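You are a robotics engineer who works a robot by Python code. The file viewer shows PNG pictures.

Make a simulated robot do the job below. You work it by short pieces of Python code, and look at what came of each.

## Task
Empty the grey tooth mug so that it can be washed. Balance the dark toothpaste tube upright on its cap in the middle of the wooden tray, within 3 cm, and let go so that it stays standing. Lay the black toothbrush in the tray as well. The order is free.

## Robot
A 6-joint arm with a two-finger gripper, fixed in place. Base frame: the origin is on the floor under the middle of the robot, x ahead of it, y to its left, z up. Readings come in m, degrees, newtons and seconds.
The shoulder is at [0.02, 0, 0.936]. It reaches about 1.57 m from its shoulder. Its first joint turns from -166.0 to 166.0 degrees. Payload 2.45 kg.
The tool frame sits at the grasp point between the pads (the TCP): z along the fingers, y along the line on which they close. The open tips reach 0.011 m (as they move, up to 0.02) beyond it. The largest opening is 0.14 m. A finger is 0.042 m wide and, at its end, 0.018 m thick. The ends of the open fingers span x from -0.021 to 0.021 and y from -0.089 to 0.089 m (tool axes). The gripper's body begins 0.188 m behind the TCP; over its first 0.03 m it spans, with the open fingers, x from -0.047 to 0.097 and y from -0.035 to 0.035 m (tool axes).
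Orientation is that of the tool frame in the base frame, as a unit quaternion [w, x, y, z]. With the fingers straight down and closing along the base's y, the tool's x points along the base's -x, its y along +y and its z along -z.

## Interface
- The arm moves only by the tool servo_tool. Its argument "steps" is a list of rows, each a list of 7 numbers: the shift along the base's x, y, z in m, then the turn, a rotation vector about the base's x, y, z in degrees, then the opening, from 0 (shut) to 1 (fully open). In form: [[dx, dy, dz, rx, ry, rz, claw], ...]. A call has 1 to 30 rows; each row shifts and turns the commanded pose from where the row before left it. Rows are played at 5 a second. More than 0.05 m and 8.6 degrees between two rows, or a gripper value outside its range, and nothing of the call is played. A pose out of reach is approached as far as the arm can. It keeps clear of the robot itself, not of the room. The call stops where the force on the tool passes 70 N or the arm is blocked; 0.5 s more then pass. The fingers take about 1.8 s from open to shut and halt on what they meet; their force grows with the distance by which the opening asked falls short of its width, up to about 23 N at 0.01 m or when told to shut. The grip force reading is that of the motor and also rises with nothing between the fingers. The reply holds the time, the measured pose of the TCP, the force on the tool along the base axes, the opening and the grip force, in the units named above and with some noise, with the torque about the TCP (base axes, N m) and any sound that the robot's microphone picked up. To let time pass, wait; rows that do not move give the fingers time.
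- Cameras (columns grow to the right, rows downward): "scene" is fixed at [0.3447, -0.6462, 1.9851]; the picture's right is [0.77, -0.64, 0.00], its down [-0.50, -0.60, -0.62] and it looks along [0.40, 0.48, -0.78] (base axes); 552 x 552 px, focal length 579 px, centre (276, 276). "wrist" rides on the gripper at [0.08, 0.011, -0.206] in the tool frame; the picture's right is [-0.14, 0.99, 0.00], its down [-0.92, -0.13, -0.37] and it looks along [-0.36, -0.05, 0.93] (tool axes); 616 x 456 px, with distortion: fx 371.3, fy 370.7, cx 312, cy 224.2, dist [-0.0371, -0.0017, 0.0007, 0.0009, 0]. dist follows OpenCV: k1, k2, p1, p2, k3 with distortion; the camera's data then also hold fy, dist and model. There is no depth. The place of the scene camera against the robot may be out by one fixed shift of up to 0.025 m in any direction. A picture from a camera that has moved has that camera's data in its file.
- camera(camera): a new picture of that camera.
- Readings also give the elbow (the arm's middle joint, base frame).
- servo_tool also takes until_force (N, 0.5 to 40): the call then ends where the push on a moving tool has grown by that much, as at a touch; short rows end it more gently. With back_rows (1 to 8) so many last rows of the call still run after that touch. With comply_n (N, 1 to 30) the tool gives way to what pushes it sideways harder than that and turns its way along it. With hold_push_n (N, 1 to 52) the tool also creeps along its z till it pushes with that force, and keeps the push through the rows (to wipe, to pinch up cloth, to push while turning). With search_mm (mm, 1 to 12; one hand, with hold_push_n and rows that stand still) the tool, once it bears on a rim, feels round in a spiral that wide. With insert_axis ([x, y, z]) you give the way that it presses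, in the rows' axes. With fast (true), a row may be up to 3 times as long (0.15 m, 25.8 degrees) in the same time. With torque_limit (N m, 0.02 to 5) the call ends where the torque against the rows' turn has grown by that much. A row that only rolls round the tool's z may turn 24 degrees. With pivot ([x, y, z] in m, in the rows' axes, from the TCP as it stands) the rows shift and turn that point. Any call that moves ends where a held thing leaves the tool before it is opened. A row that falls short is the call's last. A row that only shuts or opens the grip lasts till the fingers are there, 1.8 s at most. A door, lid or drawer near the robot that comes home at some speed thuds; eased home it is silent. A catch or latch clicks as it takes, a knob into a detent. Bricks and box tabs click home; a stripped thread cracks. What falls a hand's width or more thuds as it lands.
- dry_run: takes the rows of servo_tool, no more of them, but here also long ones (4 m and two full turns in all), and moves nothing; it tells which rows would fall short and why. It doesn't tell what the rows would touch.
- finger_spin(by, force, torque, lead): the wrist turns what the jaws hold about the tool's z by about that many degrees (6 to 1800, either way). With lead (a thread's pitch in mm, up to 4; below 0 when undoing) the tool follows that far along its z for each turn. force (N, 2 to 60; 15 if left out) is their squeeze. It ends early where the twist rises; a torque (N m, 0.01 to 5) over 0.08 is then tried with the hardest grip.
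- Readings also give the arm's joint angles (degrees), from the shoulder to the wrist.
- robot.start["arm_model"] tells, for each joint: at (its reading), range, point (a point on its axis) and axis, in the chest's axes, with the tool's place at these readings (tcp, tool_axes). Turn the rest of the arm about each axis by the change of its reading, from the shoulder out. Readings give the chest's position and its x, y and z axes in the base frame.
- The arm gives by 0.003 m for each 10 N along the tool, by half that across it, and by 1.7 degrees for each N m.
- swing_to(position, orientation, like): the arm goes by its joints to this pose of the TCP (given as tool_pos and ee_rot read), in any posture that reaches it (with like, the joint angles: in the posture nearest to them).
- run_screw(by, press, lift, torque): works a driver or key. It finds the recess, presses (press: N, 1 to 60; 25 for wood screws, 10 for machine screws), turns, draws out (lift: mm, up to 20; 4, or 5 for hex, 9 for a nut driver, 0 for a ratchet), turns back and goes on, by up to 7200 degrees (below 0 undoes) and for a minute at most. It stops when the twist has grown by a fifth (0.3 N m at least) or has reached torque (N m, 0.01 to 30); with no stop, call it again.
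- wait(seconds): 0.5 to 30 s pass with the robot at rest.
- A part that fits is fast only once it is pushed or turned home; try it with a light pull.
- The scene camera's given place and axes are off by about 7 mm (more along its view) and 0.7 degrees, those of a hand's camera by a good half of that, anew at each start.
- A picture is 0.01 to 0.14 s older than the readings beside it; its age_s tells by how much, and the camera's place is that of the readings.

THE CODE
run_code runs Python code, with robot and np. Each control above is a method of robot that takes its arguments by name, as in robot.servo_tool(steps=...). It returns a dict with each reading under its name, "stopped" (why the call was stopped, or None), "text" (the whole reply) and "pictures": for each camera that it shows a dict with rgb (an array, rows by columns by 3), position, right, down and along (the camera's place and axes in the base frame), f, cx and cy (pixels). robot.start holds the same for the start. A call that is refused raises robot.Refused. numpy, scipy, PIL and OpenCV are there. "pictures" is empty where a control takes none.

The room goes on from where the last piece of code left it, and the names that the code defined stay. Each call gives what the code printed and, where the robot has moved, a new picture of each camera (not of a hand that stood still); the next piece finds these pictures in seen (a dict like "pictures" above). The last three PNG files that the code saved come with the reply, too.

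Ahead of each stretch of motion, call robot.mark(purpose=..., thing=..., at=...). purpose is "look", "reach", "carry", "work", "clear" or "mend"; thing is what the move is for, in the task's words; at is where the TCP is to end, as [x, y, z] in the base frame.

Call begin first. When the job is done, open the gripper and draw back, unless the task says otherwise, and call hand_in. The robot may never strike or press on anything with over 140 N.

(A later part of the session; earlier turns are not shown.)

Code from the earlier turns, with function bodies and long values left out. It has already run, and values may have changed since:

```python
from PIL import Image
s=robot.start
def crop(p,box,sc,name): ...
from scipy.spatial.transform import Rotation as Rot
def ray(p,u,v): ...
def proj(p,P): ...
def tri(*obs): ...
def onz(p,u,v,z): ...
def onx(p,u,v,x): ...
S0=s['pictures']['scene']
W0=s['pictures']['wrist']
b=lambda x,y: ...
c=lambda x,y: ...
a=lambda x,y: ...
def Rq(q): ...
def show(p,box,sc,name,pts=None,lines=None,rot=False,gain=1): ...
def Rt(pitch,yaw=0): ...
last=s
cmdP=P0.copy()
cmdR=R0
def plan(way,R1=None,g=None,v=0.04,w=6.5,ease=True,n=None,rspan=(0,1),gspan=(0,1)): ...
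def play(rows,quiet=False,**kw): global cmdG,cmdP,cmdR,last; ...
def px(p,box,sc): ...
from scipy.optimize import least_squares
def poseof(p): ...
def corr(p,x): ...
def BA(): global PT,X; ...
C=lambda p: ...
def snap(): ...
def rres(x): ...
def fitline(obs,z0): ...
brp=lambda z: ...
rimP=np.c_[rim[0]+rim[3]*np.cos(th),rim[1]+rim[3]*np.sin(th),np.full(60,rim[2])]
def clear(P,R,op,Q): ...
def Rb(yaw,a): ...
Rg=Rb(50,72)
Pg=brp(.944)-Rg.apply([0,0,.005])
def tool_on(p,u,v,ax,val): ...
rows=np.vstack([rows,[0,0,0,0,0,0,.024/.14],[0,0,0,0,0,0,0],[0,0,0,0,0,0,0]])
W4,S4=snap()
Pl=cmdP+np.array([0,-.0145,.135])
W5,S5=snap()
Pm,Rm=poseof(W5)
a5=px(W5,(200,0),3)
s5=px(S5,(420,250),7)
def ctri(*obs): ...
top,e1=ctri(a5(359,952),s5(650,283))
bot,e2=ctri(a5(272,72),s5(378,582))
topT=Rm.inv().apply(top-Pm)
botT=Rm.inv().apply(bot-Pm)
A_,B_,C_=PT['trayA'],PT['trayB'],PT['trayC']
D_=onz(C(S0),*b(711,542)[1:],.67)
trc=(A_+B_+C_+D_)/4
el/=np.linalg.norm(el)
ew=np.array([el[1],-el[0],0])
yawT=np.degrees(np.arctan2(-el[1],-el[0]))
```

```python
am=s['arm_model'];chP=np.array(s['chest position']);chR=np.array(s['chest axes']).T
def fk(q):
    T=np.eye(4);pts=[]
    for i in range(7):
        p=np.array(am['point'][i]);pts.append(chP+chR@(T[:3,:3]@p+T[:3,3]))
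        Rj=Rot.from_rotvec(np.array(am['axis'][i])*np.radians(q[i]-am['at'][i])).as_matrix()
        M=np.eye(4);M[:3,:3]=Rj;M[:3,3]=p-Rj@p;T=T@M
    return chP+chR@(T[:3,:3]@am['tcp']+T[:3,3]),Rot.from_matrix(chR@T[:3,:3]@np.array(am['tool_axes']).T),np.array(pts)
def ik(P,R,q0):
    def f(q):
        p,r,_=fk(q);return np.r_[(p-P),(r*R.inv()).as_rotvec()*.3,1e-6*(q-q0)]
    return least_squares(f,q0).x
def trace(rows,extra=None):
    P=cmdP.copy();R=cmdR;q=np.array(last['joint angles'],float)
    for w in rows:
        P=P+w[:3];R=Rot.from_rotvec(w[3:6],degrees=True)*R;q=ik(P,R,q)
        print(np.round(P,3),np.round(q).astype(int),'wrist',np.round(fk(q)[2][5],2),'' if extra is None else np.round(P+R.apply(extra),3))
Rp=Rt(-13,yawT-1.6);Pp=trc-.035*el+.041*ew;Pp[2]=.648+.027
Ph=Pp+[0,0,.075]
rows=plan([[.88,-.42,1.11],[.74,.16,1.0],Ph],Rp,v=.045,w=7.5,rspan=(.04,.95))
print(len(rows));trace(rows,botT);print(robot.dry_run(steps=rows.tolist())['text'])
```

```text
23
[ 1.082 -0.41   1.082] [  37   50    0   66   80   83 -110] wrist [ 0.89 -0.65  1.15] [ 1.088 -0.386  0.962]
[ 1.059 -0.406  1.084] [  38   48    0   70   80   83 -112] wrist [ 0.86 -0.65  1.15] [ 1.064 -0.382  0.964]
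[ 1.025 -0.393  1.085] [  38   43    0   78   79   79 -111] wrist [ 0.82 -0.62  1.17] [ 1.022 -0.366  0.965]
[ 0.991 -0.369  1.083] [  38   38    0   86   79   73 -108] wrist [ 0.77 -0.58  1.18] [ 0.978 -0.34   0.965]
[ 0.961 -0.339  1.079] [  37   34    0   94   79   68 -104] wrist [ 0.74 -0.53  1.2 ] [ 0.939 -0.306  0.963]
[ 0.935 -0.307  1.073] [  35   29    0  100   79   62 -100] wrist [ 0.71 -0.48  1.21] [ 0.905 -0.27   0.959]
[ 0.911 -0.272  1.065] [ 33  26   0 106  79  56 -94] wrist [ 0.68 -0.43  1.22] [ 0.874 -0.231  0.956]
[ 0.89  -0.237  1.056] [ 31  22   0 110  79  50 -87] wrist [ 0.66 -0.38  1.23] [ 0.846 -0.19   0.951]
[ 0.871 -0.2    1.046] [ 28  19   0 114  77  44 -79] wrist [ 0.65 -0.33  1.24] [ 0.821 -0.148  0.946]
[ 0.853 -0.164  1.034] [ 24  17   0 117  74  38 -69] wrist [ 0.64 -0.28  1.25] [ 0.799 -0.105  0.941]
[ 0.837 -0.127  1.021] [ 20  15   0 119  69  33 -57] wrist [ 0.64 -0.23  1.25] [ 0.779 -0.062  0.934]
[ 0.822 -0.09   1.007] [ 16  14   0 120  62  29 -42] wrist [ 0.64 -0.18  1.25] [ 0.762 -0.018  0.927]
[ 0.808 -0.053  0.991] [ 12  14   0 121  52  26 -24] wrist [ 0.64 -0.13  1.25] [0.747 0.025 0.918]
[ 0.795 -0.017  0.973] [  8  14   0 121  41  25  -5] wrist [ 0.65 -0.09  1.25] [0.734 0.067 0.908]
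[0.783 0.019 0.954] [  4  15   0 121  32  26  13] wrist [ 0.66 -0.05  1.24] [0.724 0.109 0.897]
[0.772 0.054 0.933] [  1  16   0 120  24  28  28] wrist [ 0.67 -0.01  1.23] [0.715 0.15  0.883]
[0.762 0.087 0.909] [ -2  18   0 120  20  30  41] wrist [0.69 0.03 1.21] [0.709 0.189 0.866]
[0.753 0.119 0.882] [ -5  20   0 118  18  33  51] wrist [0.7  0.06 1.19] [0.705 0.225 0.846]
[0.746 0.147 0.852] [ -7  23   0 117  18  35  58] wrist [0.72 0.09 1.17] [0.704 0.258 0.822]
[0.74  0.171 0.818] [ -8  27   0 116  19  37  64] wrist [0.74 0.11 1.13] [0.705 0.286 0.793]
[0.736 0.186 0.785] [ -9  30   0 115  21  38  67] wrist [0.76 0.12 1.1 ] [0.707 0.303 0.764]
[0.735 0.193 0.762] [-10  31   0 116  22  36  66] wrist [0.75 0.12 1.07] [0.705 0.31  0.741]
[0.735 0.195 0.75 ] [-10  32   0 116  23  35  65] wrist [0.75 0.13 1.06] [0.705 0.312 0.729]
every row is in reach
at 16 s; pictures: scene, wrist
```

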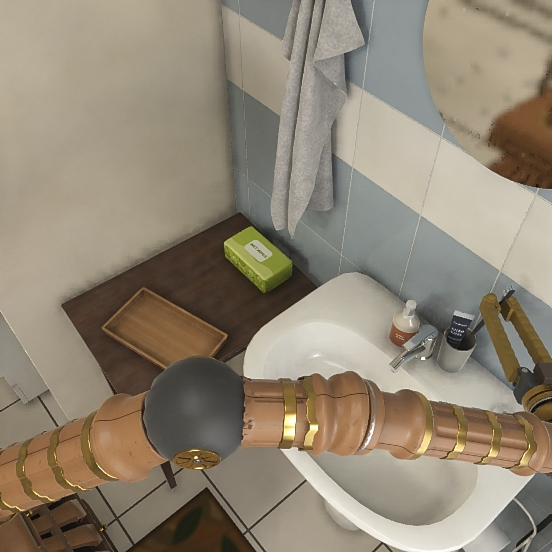

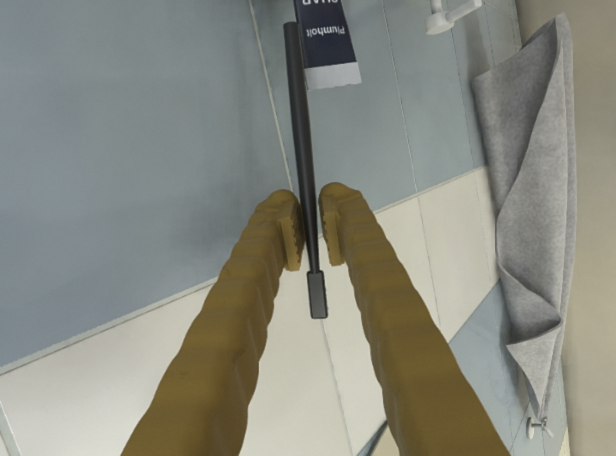

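```python
rows=plan([[.88,-.44,1.13],[.74,.16,1.0],Ph],Rp,v=.042,w=7,rspan=(.04,.97));print(len(rows))
robot.mark(purpose='carry',thing='black toothbrush',at=Pp.tolist())
r=play(rows);W6,S6=snap();Pm,Rm=poseof(W6)
trayL=[A_,B_,D_,C_,A_]
show(C(W6),(120,0,480,400),3,'a.png',lines=[trayL],gain=1.3)
show(C(S6),(80,220,280,400),5,'b.png',pts=[Pm,Pm+Rm.apply(topT),Pm+Rm.apply(botT)],gain=1.3)
```

```text
24
6 None 
 time_s: 21.7
tool_pos: [0.7369, 0.1954, 0.7482]
ee_rot: [-0.088, 0.603, 0.79, 0.069]
force: [0.2, 0.5, -0.3]
wrist_torque: [0.02, -0.01, 0.0]
gripper_width: 0.0121
finger_force: 22.9
joint angles: [-9.0, 32.4, 0.0, 115.9, 23.6, 35.2, 64.0]
elbow: [0.4302, 0.065, 1.4992]
joints allow a turn about the tool's z of: [100.0, -230.0]
chest position: [-0.0008, 0.0096, 0.9388]
chest axes: [[1.0, -0.0002, 0.0007], [0.0002, 1.0, -0.01], [-0.0007, 0.01, 0.9999]] 
cmd [0.7346 0.1949 0.75  ] rot err [-0.112  -0.2023  0.0434]
at 22 s; pictures: scene, wrist, a.png, b.png
```

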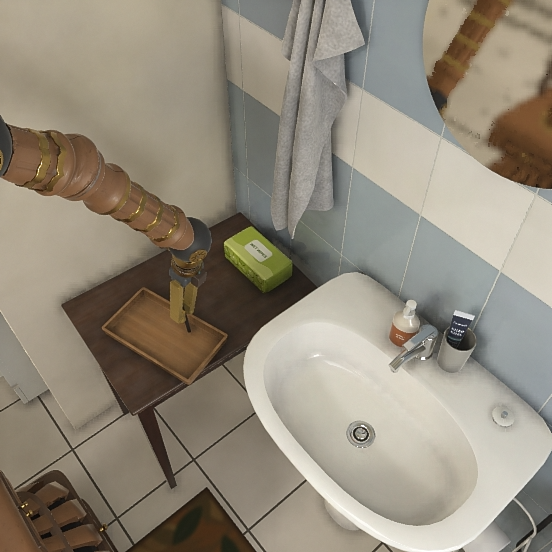

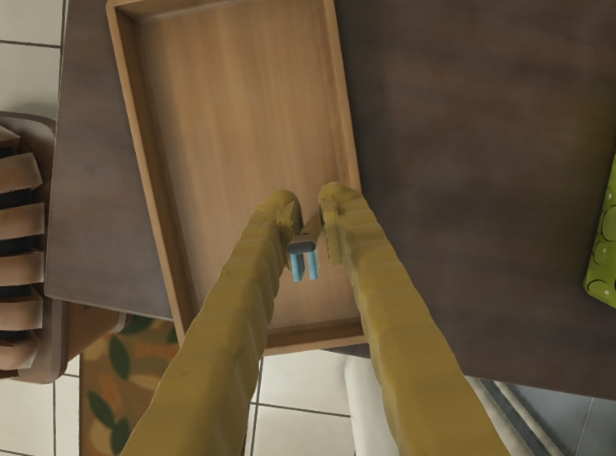

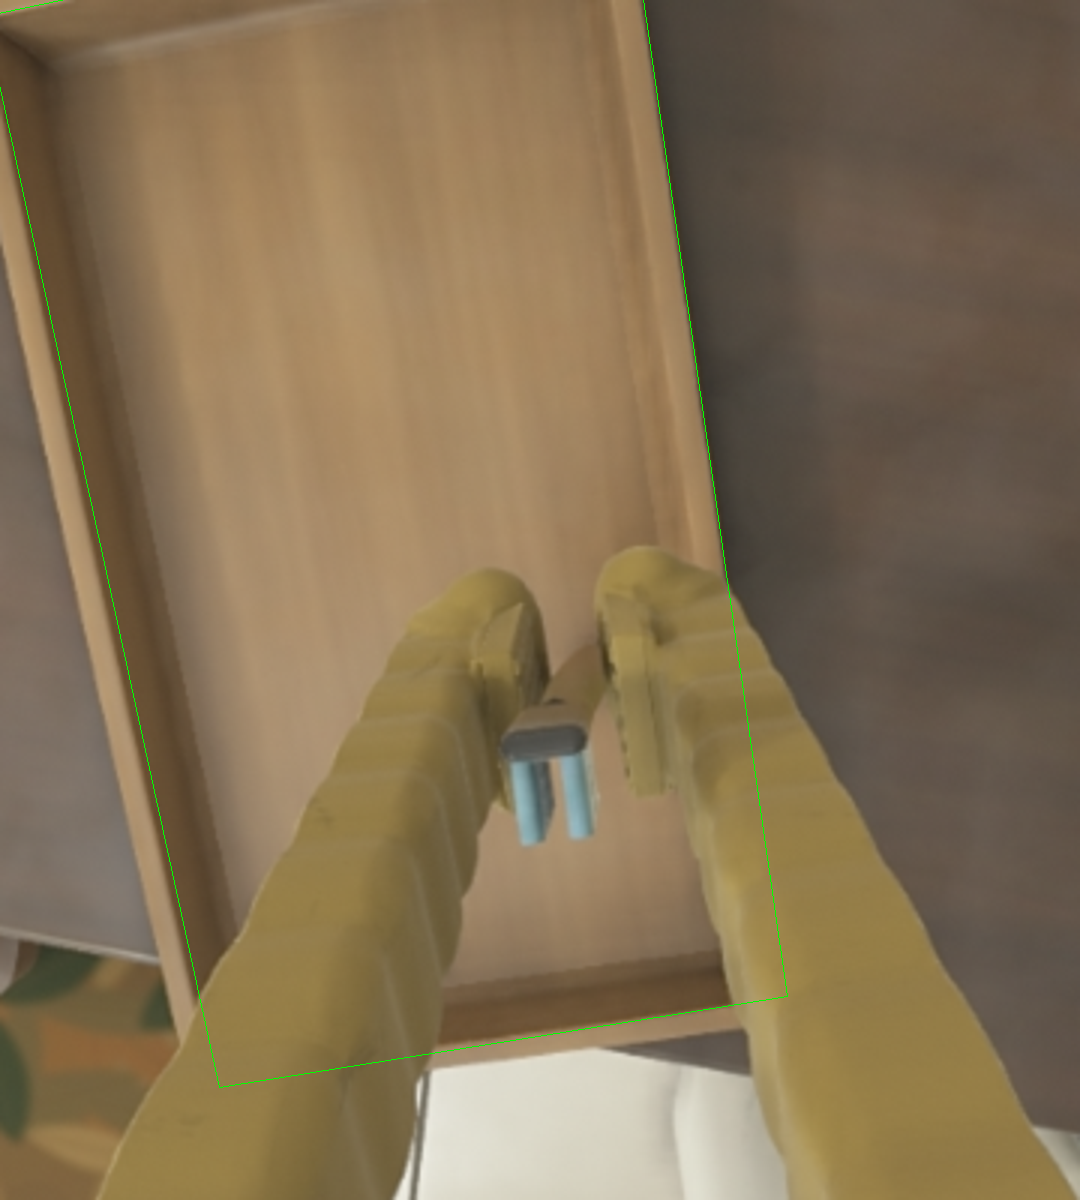

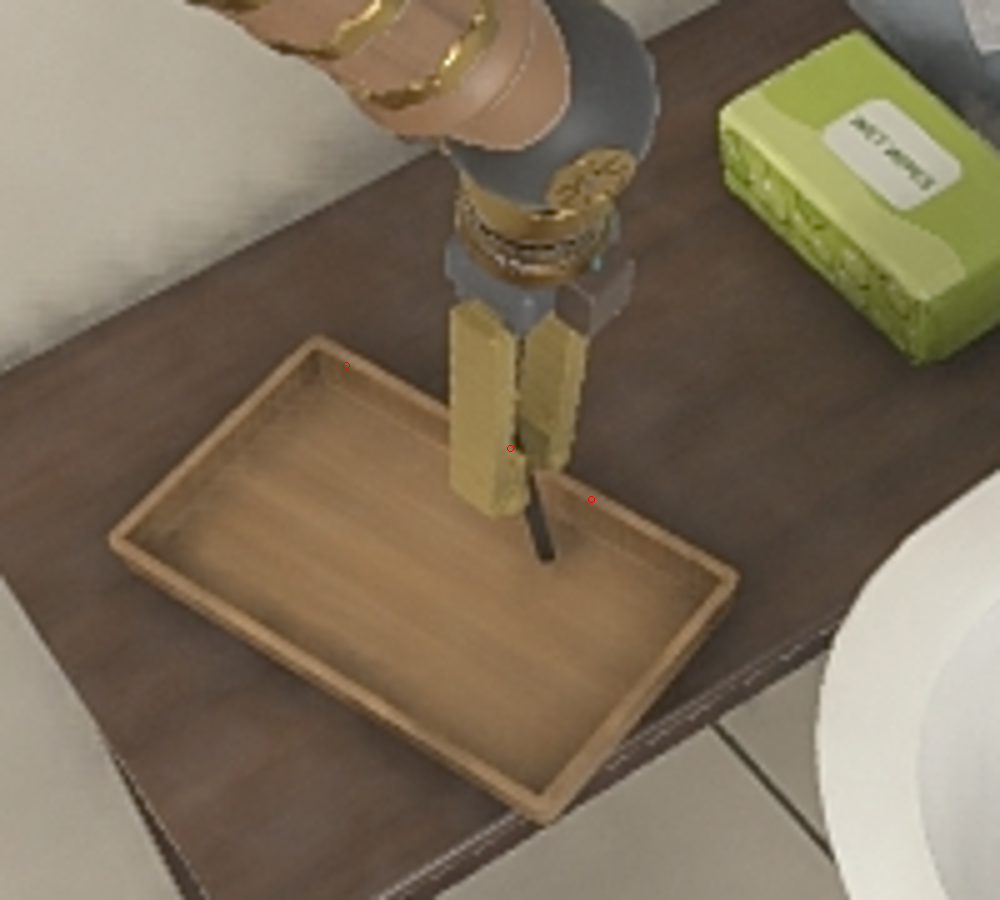

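```python
a6=px(W6,(120,0),3);s6=px(S6,(80,220),5)
print('head dir');
for dpt in(.12,.133,.145):
    o,d=ray(C(W6),*a6(544,742)[1:]);H=o+d*dpt;print(dpt,H,Rm.inv().apply(H-Pm))
print('end on tool plane',tool_on(*a6(544,742),1,0))
o,d=ray(C(S6),*s6(546,560)[1:]);n=Rm.apply([0,1,0])
for yy in(-.004,0,.004,.008):
    E=o+d*((Pm+n*yy-o)@n)/(d@n);print(yy,E,Rm.inv().apply(E-Pm))
im=np.hstack([np.asarray(S0['rgb'])[270:400,90:240],np.asarray(S6['rgb'])[270:400,90:240]]).astype(np.uint8)
Image.fromarray(im).resize((1500,650),Image.BICUBIC).save('a.png')
show(C(W6),(260,170,360,300),8,'b.png',gain=1.0)
S6m=dict(S6);S6m['rgb']=np.mean([robot.camera(camera='scene')['pictures']['scene']['rgb'].astype(float) for i in range(6)],0)
show(S6m,(155,265,215,345),12,'c.png',gain=1.3)
```

```text
head dir
0.12 [0.7353 0.2033 0.8495] [ 0.0304  0.0009 -0.097 ]
0.133 [0.735  0.2006 0.8368] [ 0.025  -0.0003 -0.0852]
0.145 [0.7346 0.198  0.8251] [ 0.0201 -0.0013 -0.0743]
end on tool plane [ 0.0262 -0.     -0.0878]
-0.004 [0.7371 0.1805 0.6624] [-0.0331 -0.004   0.0804]
0 [0.7397 0.1861 0.6535] [-0.0305 -0.      0.0902]
0.004 [0.7423 0.1918 0.6445] [-0.0278  0.004   0.1   ]
0.008 [0.745  0.1974 0.6356] [-0.0252  0.008   0.1098]
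at 22 s; pictures: a.png, b.png, c.png
```

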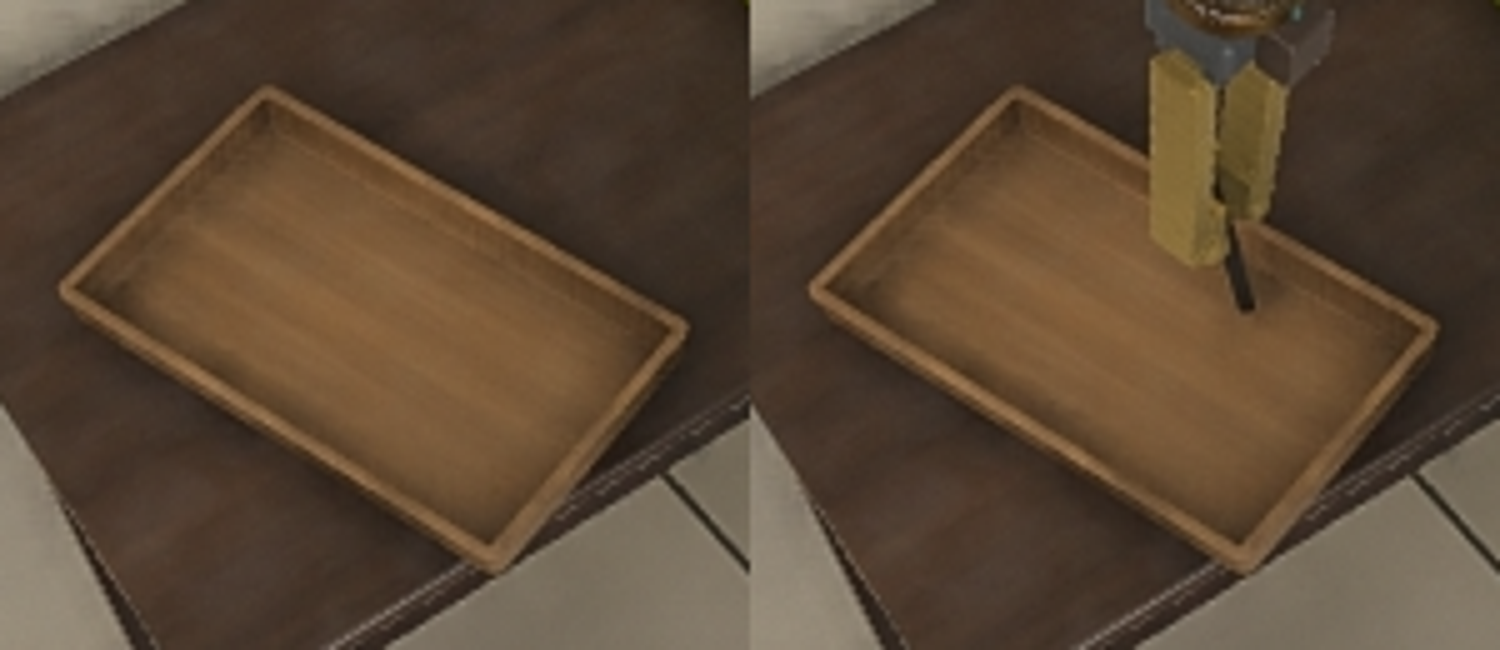

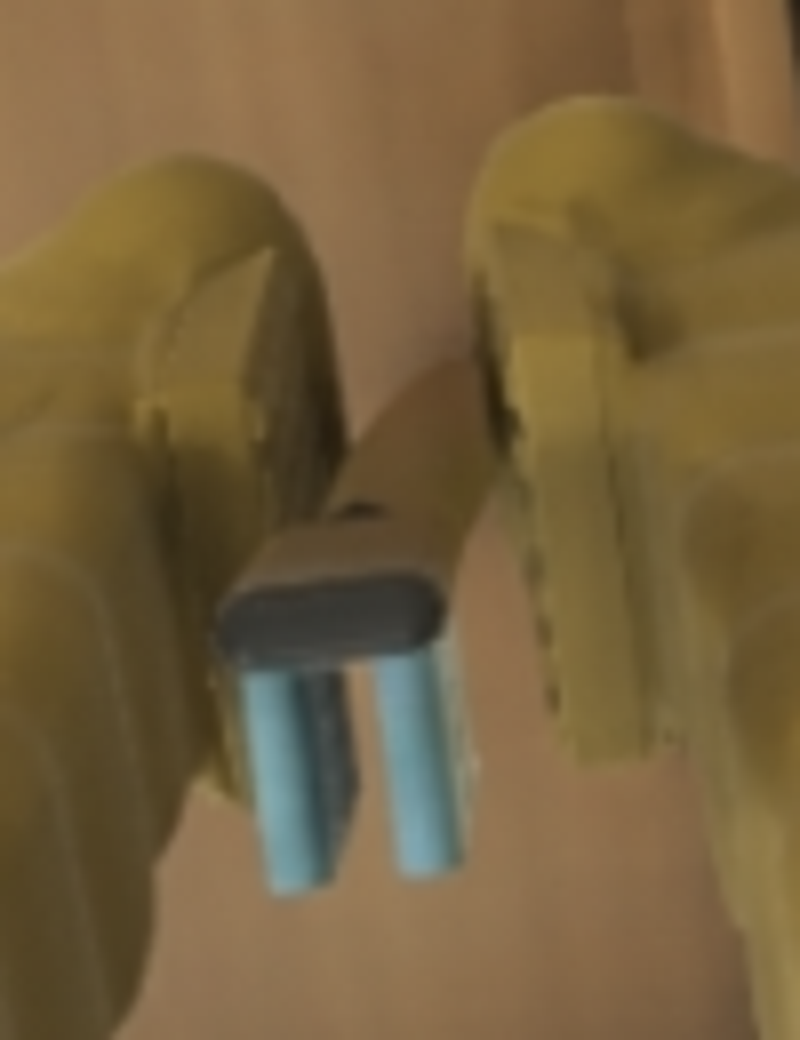

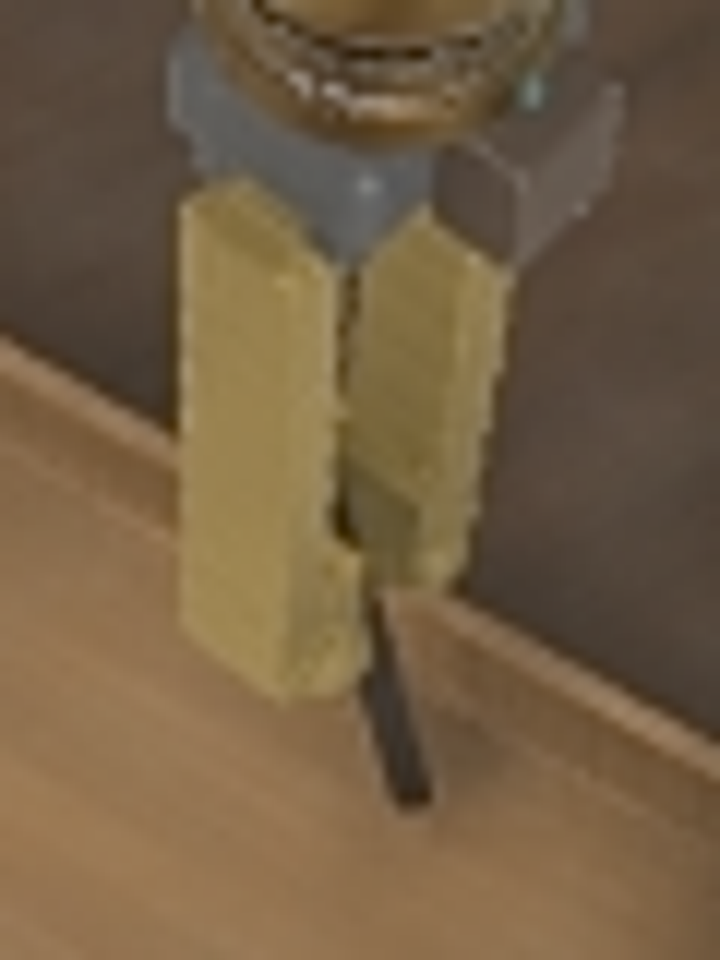

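```python
print(robot.wait(seconds=.5)['text'])
w=robot.camera(camera='wrist')['pictures']['wrist'];print(np.abs(w['rgb'].astype(float)-W6['rgb'])[200:290,280:330].mean())
show(W6,(90,0,390,380),3,'a.png',gain=1.2)
```

```text
time_s: 22.2
tool_pos: [0.7369, 0.1955, 0.7481]
ee_rot: [-0.088, 0.603, 0.79, 0.069]
force: [-1.0, 0.2, -0.4]
mean force: [0.46, 0.17, -0.12]
wrist_torque: [-0.02, 0.0, -0.01]
gripper_width: 0.0121
finger_force: 22.7
joint angles: [-9.0, 32.4, 0.0, 115.9, 23.6, 35.2, 64.0]
elbow: [0.4286, 0.066, 1.5013]
chest position: [-0.0008, 0.0096, 0.9388]
chest axes: [[1.0, -0.0002, 0.0007], [0.0002, 0.9999, -0.01], [-0.0007, 0.01, 0.9999]]
2.5795555555555554
at 22 s; pictures: scene, wrist, a.png
```

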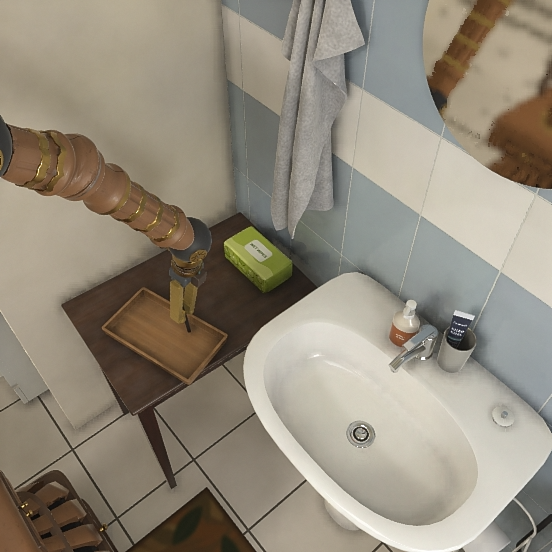

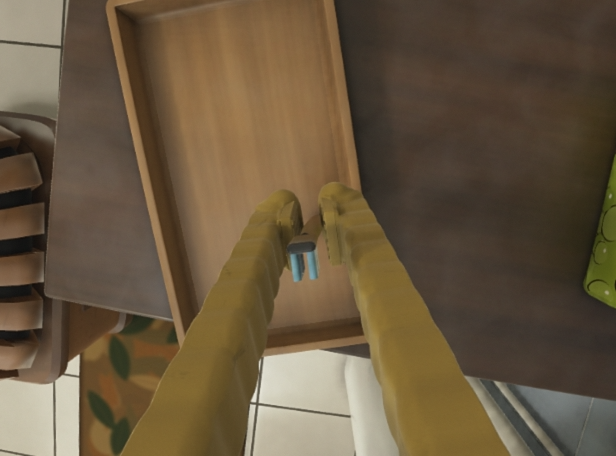

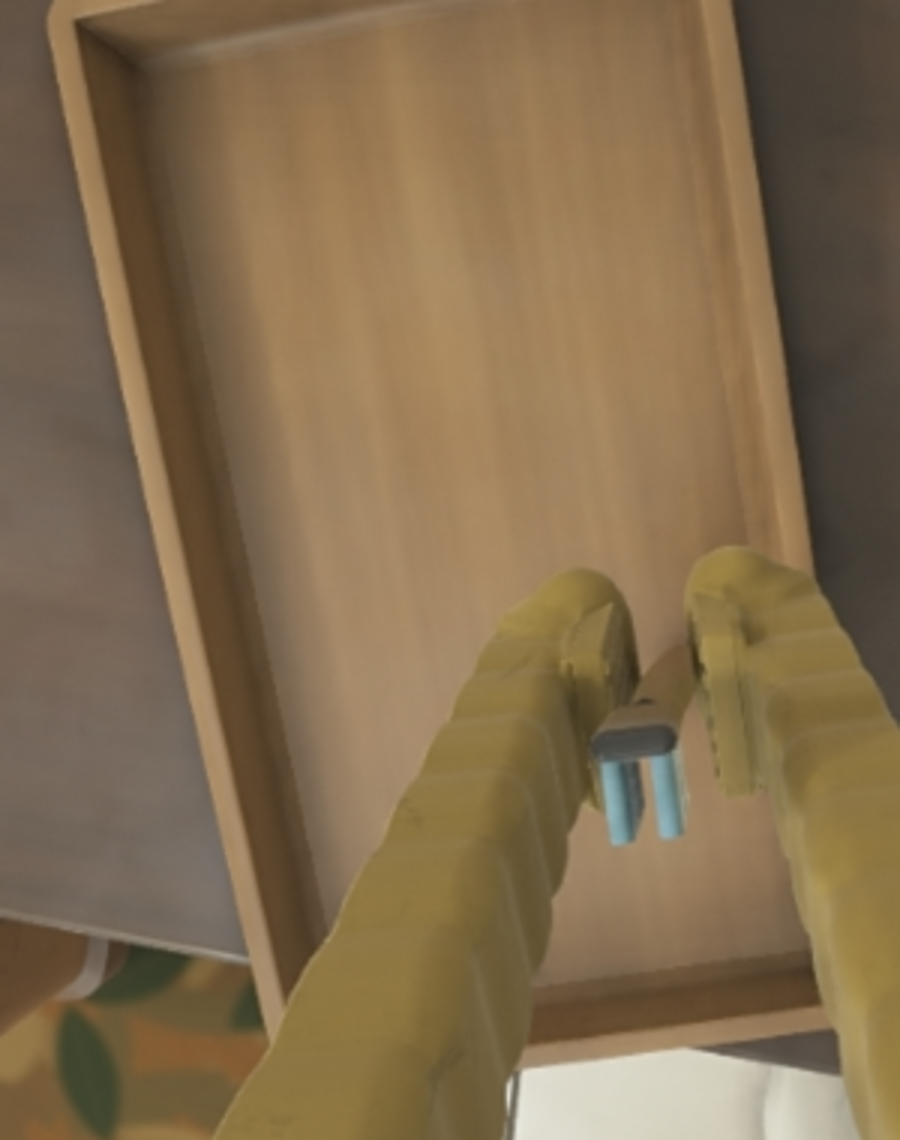

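```python
e6=px(W6,(90,0),3)
# (obs, axis 0=long 1=wide, sign, kind)
E=[(e6(52,40),1,-1,'o'),(e6(140,480),1,-1,'o'),(e6(262,1020),1,-1,'o'),(e6(735,10),1,1,'o'),(e6(808,540),1,1,'o'),(e6(530,1069),0,-1,'o'),(e6(820,1032),0,-1,'o'),
(e6(75,21),1,-1,'i'),(e6(75,21),0,1,'i'),(e6(283,1000),1,-1,'i'),(e6(540,1045),0,-1,'i'),(e6(810,1005),0,-1,'i'),
(e6(142,68),1,-1,'f'),(e6(142,68),0,1,'f'),(e6(250,590),1,-1,'f'),(e6(322,915),1,-1,'f'),(e6(550,987),0,-1,'f'),(e6(800,951),0,-1,'f'),(e6(745,510),1,1,'f'),(e6(715,300),1,1,'f'),
(c(300,318),1,-1,'o'),(c(120,412),1,-1,'o'),(c(520,211),1,-1,'o'),(c(620,335),0,1,'o'),(c(480,566),1,1,'o'),(c(310,641),1,1,'o'),(c(108,475),0,-1,'o'),
(b(290,427),0,1,'o'),(b(540,442),1,1,'o')]
def tres(x):
    cx,cy,yw,L,Wd,zr,zf,t=x;e=[np.array([np.cos(yw),np.sin(yw),0]),np.array([np.sin(yw),-np.cos(yw),0])];out=[]
    for (p,u,v),ax,sg,k in E:
        Q=onz(C(p),u,v,zf if k=='f' else zr)-[cx,cy,0]
        out.append((sg*Q@e[ax]-([L,Wd][ax]/2-(0 if k=='o' else t)))*(1 if p is W6 else .6 if p is W0 else .3))
    return out
o=least_squares(tres,[.685,.216,np.radians(106.8),.3,.17,.67,.65,.006],x_scale=.01);print(o.x,np.degrees(o.x[2]),np.round(o.fun,4))
TR=o.x
print('table corner',ctri(c(80,149),(W6,44,295),b(331,858)),ctri(c(80,149),(W6,44,295)))
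print(Rm.inv().apply(W6['position']-Pm))
```

```text
[0.6816 0.2165 1.8623 0.2993 0.1673 0.6811 0.647  0.0094] 106.70189354915539 [-0.0017 -0.0007 -0.0007  0.0022  0.001  -0.0011 -0.0002  0.001  -0.0007
  0.0016  0.0017  0.001   0.0006  0.0005  0.0001 -0.0004 -0.0001 -0.0003
 -0.0028 -0.0023  0.0006 -0.0014  0.001   0.0011  0.0012  0.0021 -0.0018
 -0.0016 -0.0002]
table corner (array([0.4974, 0.0802, 0.6461]), [0.0018, 0.0019, 0.0014]) (array([0.4985, 0.0827, 0.6505]), [0.001, 0.001])
[ 0.0807  0.0107 -0.2068]
at 22 s; pictures: none, as the robot has not moved
```

```python
trc=np.array([.682,.2165,.655]);Z=np.array([0,0,1.])
Qt=np.array([-.0075,0,.012]);Et=np.array([-.032,0,.085])
def rows_from(poses,g):
    P,R=cmdP,cmdR;out=[]
    for p,rq in poses:
        out.append([*(p-P),*(rq*R.inv()).as_rotvec(degrees=True),g]);P,R=p,rq
    return np.array(out)
E0=cmdP+cmdR.apply(Et);Q0=cmdP+cmdR.apply(Qt);rad=np.linalg.norm(Q0-E0);th0=np.degrees(np.arctan2((Q0-E0)@el,(Q0-E0)[2]));print(rad,th0)
poses=[]
for t in np.linspace(th0,55,11)[1:]:
    f=(t-th0)/(55-th0);R=Rt(min(-13+t-th0,7),yawT-1.6)
    Q=E0+(rad-.001*min(1,3*f))*(np.sin(np.radians(t))*el+np.cos(np.radians(t))*Z)+.004*np.sin(np.radians(t-th0))*Z-.005*f*ew
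    poses.append((Q-R.apply(Qt),R))
rows=rows_from(poses,0);print(rows)
robot.mark(purpose='mend',thing='black toothbrush',at=poses[-1][0].tolist())
r=play(rows,until_force=8);W7,S7=snap();Pm,Rm=poseof(W7)
if not r['stopped']: cmdP,cmdR=poses[-1]
show(C(W7),(180,30,440,400),3,'a.png',gain=1.2)
show(C(S7),(120,260,240,390),8,'b.png',pts=[Pm,E0],gain=1.3)
```

```text
0.0770016233595111 5.550447775340079
[[-0.0029  0.0071 -0.0013 -4.7713 -1.299   0.      0.    ]
 [-0.0026  0.007  -0.002  -4.7713 -1.299   0.      0.    ]
 [-0.0025  0.0068 -0.0026 -4.7713 -1.299   0.      0.    ]
 [-0.0025  0.0066 -0.003  -4.7713 -1.299  -0.      0.    ]
 [-0.0022  0.0054 -0.0028 -0.2124 -0.0578  0.      0.    ]
 [-0.0021  0.0051 -0.0032  0.      0.      0.      0.    ]
 [-0.002   0.0048 -0.0037  0.      0.      0.      0.    ]
 [-0.0019  0.0045 -0.0042  0.      0.      0.      0.    ]
 [-0.0018  0.0041 -0.0046  0.      0.      0.      0.    ]
 [-0.0016  0.0037 -0.005   0.      0.      0.      0.    ]]
7 None 
 time_s: 25.4
tool_pos: [0.7156, 0.2511, 0.7185]
ee_rot: [0.053, 0.605, 0.794, -0.036]
force: [0.3, 0.9, 3.1]
wrist_torque: [-0.16, -0.12, 0.11]
gripper_width: 0.0121
finger_force: 22.7
joint angles: [-22.3, 33.7, 0.0, 117.1, -13.7, 30.3, 109.0]
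elbow: [0.4169, 0.1617, 1.4921]
joints allow a turn about the tool's z of: [60.0, -280.0]
chest position: [-0.0008, 0.0096, 0.9388]
chest axes: [[1.0, -0.0002, 0.0007], [0.0002, 0.9999, -0.0101], [-0.0007, 0.0101, 0.9999]] 
cmd [0.7156 0.2511 0.7185] rot err [0. 0. 0.]
at 25 s; pictures: scene, wrist, a.png, b.png
```

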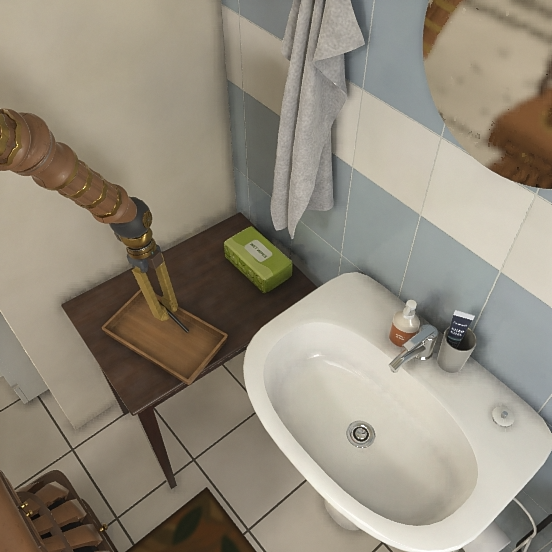

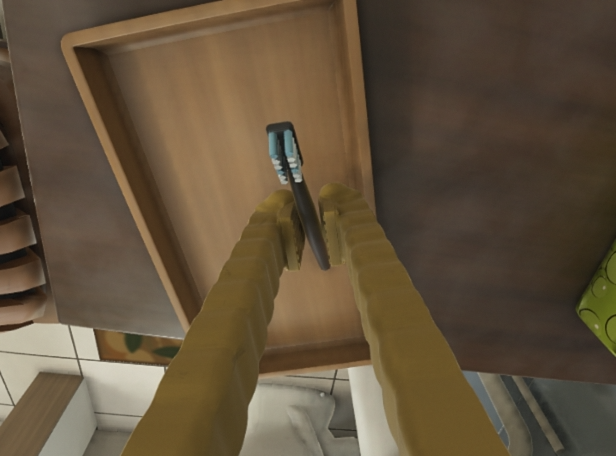

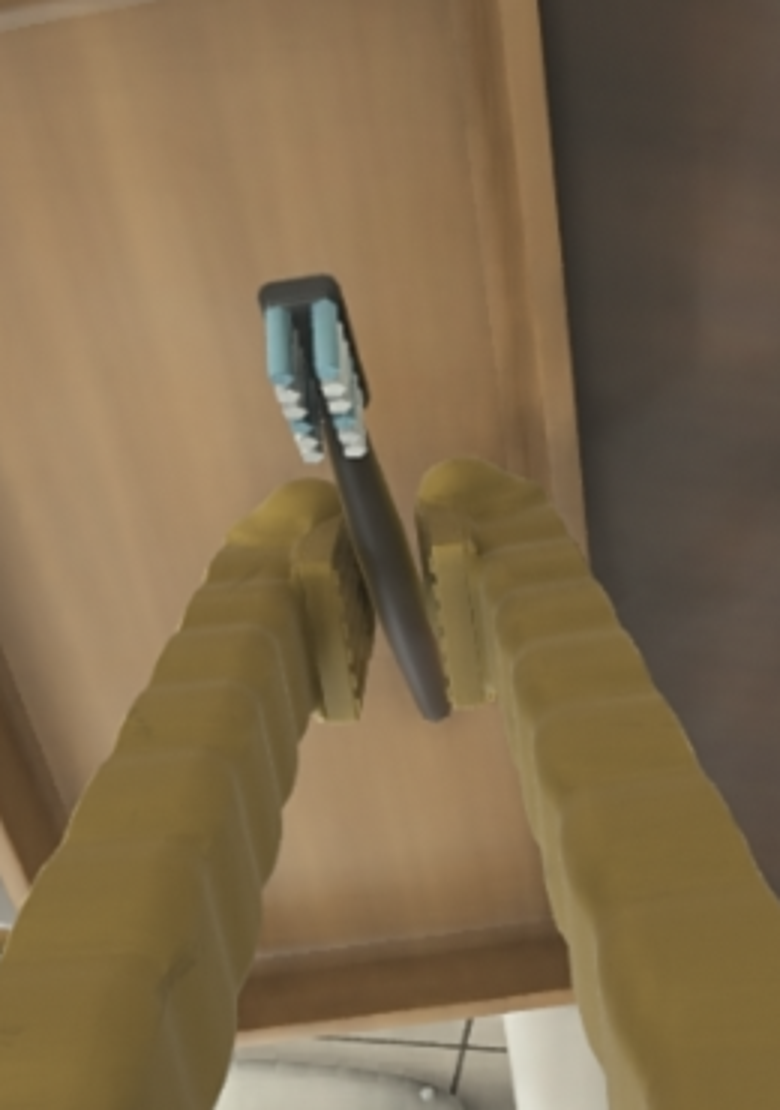

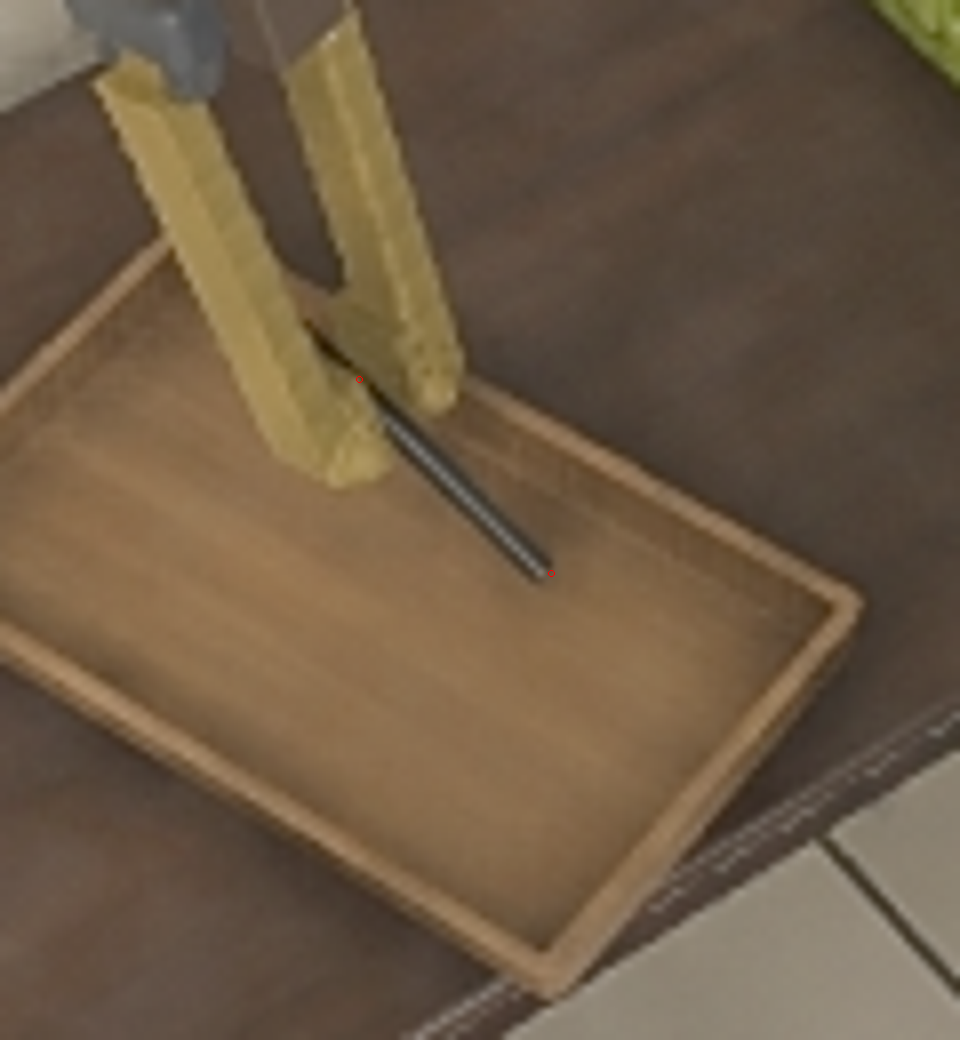

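```python
a7=px(W7,(180,30),3);s7=px(S7,(120,260),8)
En,e=ctri(a7(436,712),s7(544,574));print(En,e,Rm.inv().apply(En-Pm))
o,d=ray(C(W7),*a7(298,290)[1:]);ts=np.linspace(.1,.2,500);H=o+d*ts[np.argmin([abs(np.linalg.norm(o+d*t-En)-.18) for t in ts])]
tl=lambda P:np.array([(P-trc)@el,(P-trc)@ew,P[2]])
print('head',H,Rm.inv().apply(H-Pm),'tray coords end/head/tcp',tl(En),tl(H),tl(Pm))
show(W7,(40,0,400,400),3,'a.png',gain=1.2)
```

```text
[0.7364 0.1841 0.6612] [0.001, 0.001] [-0.0623  0.0019  0.0658]
head [0.6934 0.3207 0.7701] [ 0.0659 -0.0026 -0.0605] tray coords end/head/tcp [-0.0468  0.0427  0.6612] [0.0965 0.041  0.7701] [0.0234 0.0422 0.7185]
at 25 s; pictures: a.png
```

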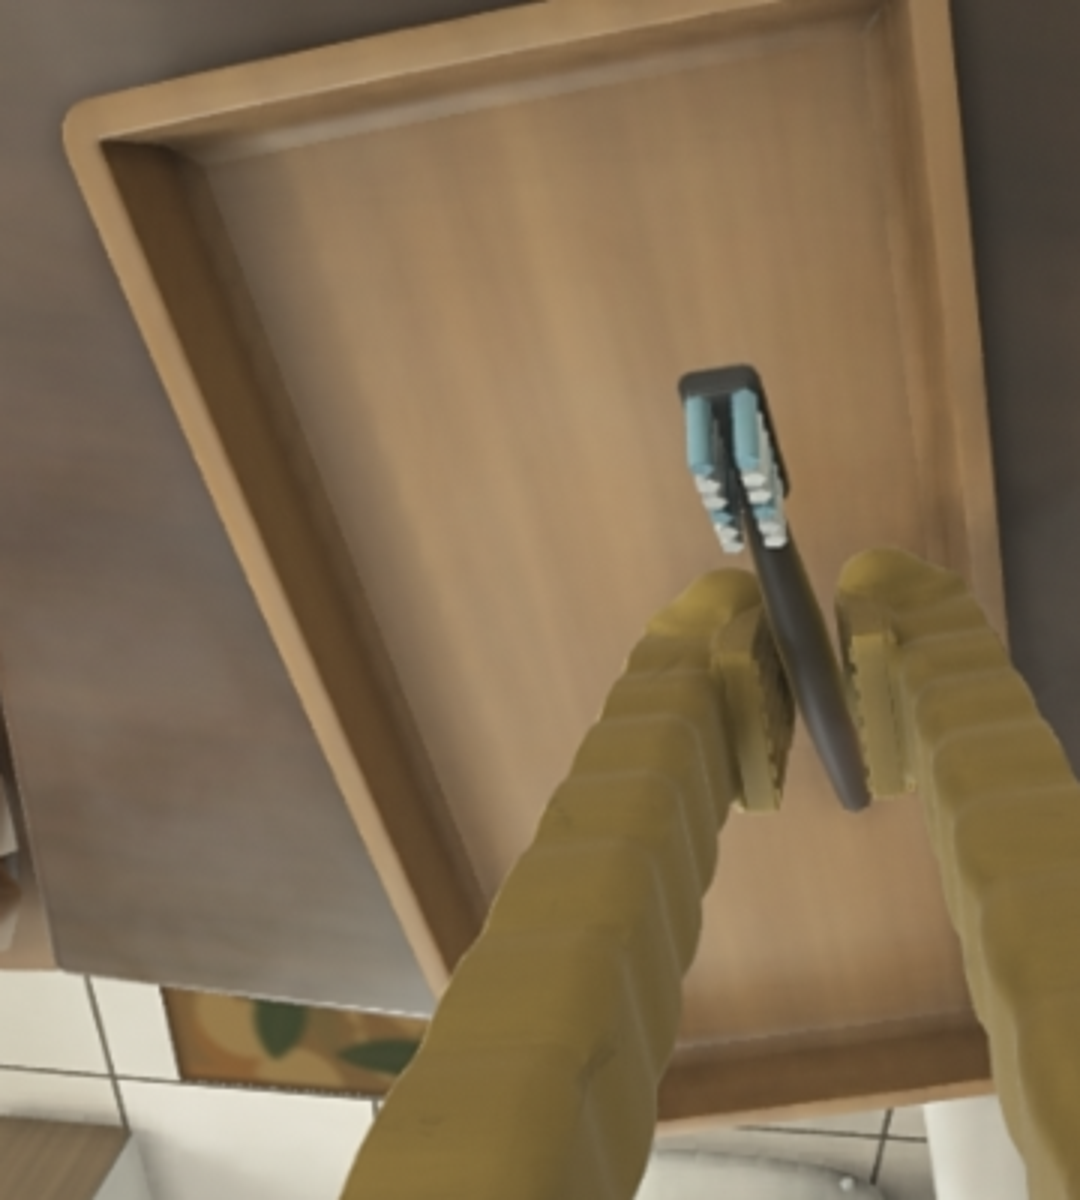

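```python
tp=lambda s_,w_,z_:np.array([*(trc+s_*el+w_*ew)[:2],z_])
print(tl(cmdP))
Pe=tp(.032,.0385,.681)
robot.mark(purpose='carry',thing='black toothbrush',at=Pe.tolist())
Rk=cmdR
r=play(plan([tp(.031,.039,.702),Pe],v=.005,ease=False),until_force=6);W8,S8=snap();Pm,Rm=poseof(W8)
if not r['stopped']: cmdP,cmdR=Pe,Rk
show(C(W8),(180,0,440,400),3,'a.png',gain=1.2)
show(C(S8),(100,260,240,390),7,'b.png',pts=[Pm,E0,A_,C_,D_],gain=1.3)
```

```text
[0.0232 0.039  0.7176]
8 None 
 time_s: 27.5
tool_pos: [0.7131, 0.2578, 0.6809]
ee_rot: [0.052, 0.606, 0.793, -0.039]
force: [0.1, 1.7, 1.8]
wrist_torque: [-0.18, -0.09, 0.08]
gripper_width: 0.0121
finger_force: 22.8
joint angles: [-22.9, 36.5, 0.0, 117.3, -14.8, 27.7, 111.0]
elbow: [0.4355, 0.1772, 1.4697]
joints allow a turn about the tool's z of: [60.0, -280.0]
chest position: [-0.0008, 0.0096, 0.9388]
chest axes: [[1.0, -0.0002, 0.0007], [0.0002, 0.9999, -0.0101], [-0.0007, 0.0101, 0.9999]] 
cmd [0.7131 0.2578 0.6809] rot err [0. 0. 0.]
at 28 s; pictures: scene, wrist, a.png, b.png
```

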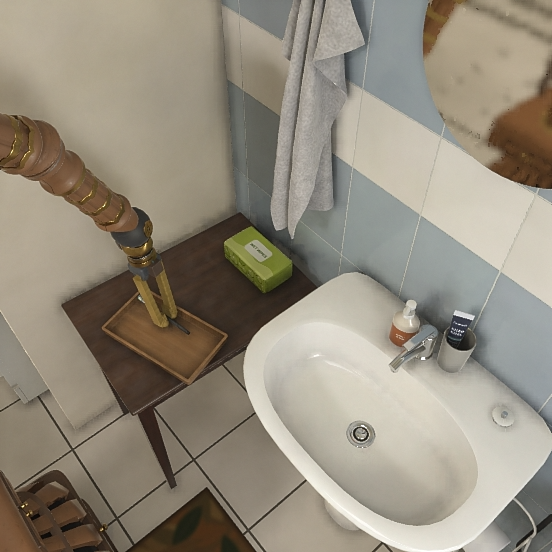

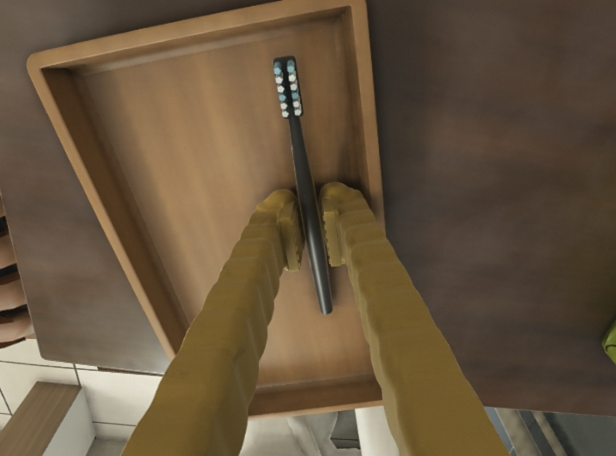

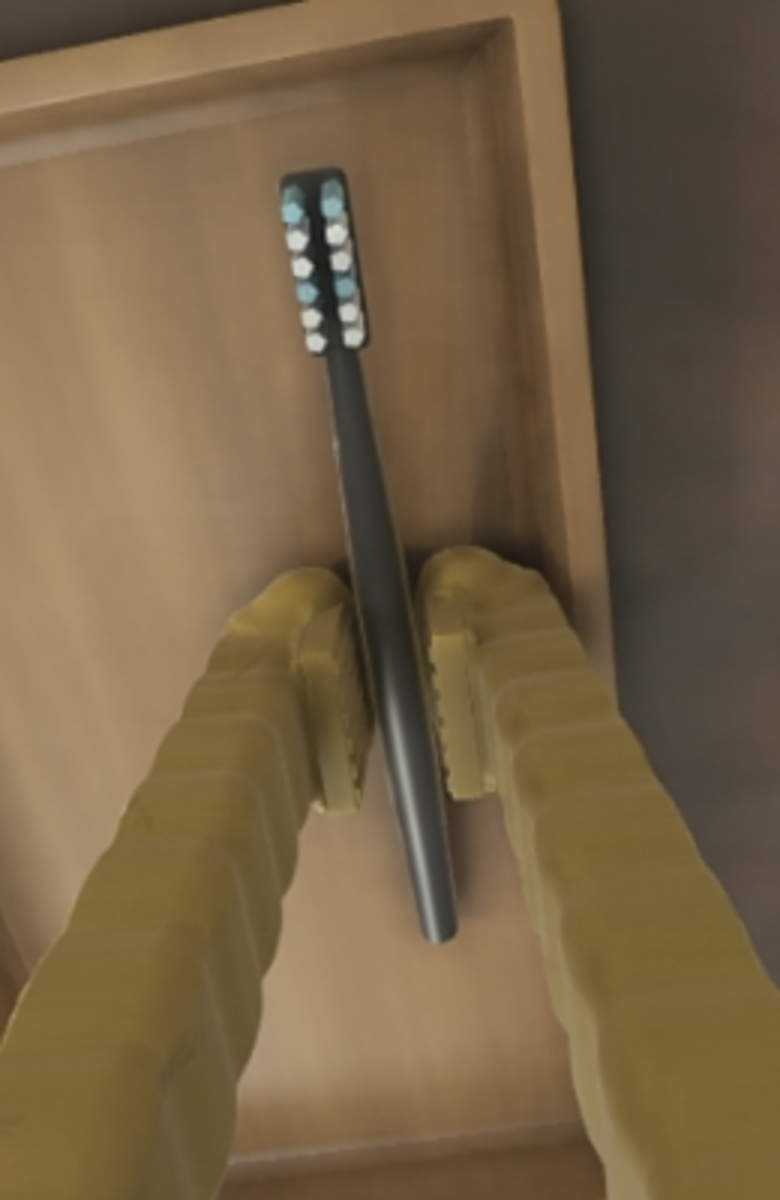

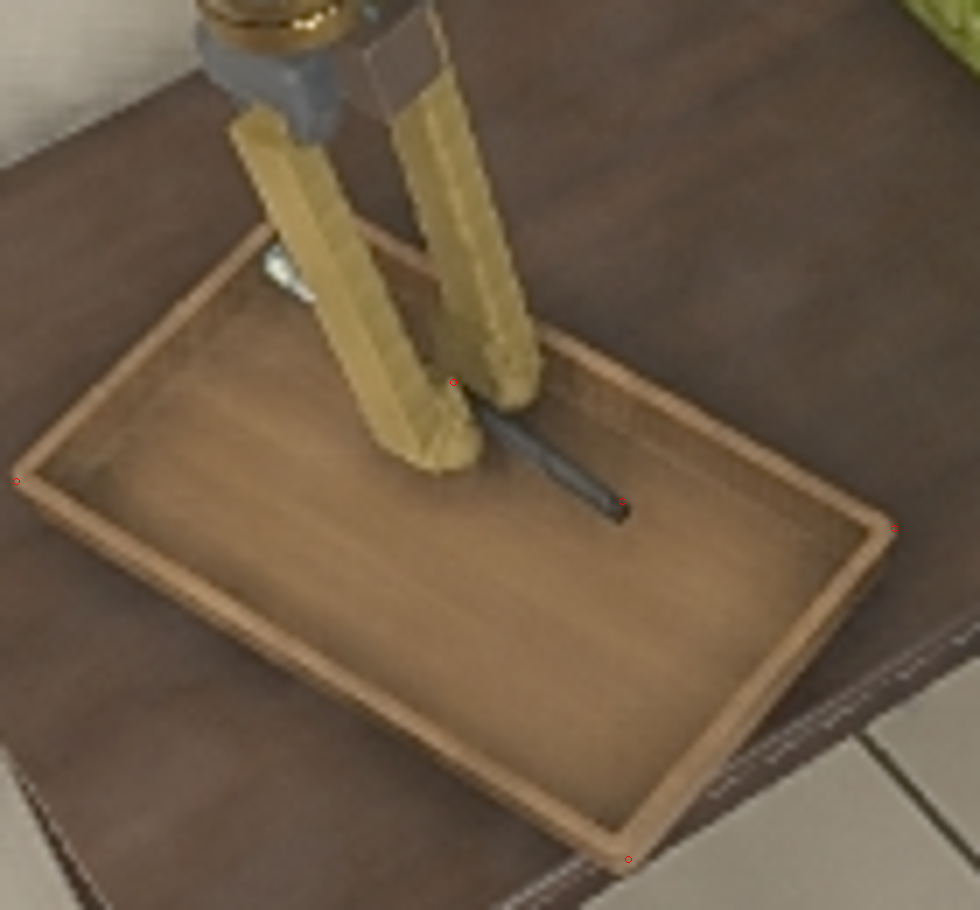

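```python
robot.mark(purpose='clear',thing='black toothbrush',at=(cmdP+[0,0,-.002]).tolist())
r=play([[0,0,-.002,0,0,0,.022/.14],[0,0,0,0,0,0,.022/.14],[0,0,0,0,0,0,.022/.14]]);W9,S9=snap();Pm,Rm=poseof(W9)
show(C(W9),(180,0,440,400),3,'a.png',gain=1.2)
```

```text
9 None 
 time_s: 28.5
tool_pos: [0.7133, 0.2586, 0.6778]
ee_rot: [0.048, 0.606, 0.793, -0.038]
force: [-0.6, -1.1, 2.4]
mean force: [-0.85, -0.1, 1.75]
wrist_torque: [0.01, -0.03, -0.01]
gripper_width: 0.021
finger_force: 0.0
joint angles: [-22.7, 36.6, 0.0, 117.3, -14.1, 27.6, 110.1]
elbow: [0.4409, 0.1756, 1.4691]
joints allow a turn about the tool's z of: [60.0, -280.0]
chest position: [-0.0008, 0.0096, 0.9388]
chest axes: [[1.0, -0.0002, 0.0007], [0.0002, 0.9999, -0.01], [-0.0007, 0.01, 0.9999]] 
cmd [0.7096 0.2583 0.679 ] rot err [-0.0502  0.1106 -0.0099]
at 29 s; pictures: scene, wrist, a.png
```

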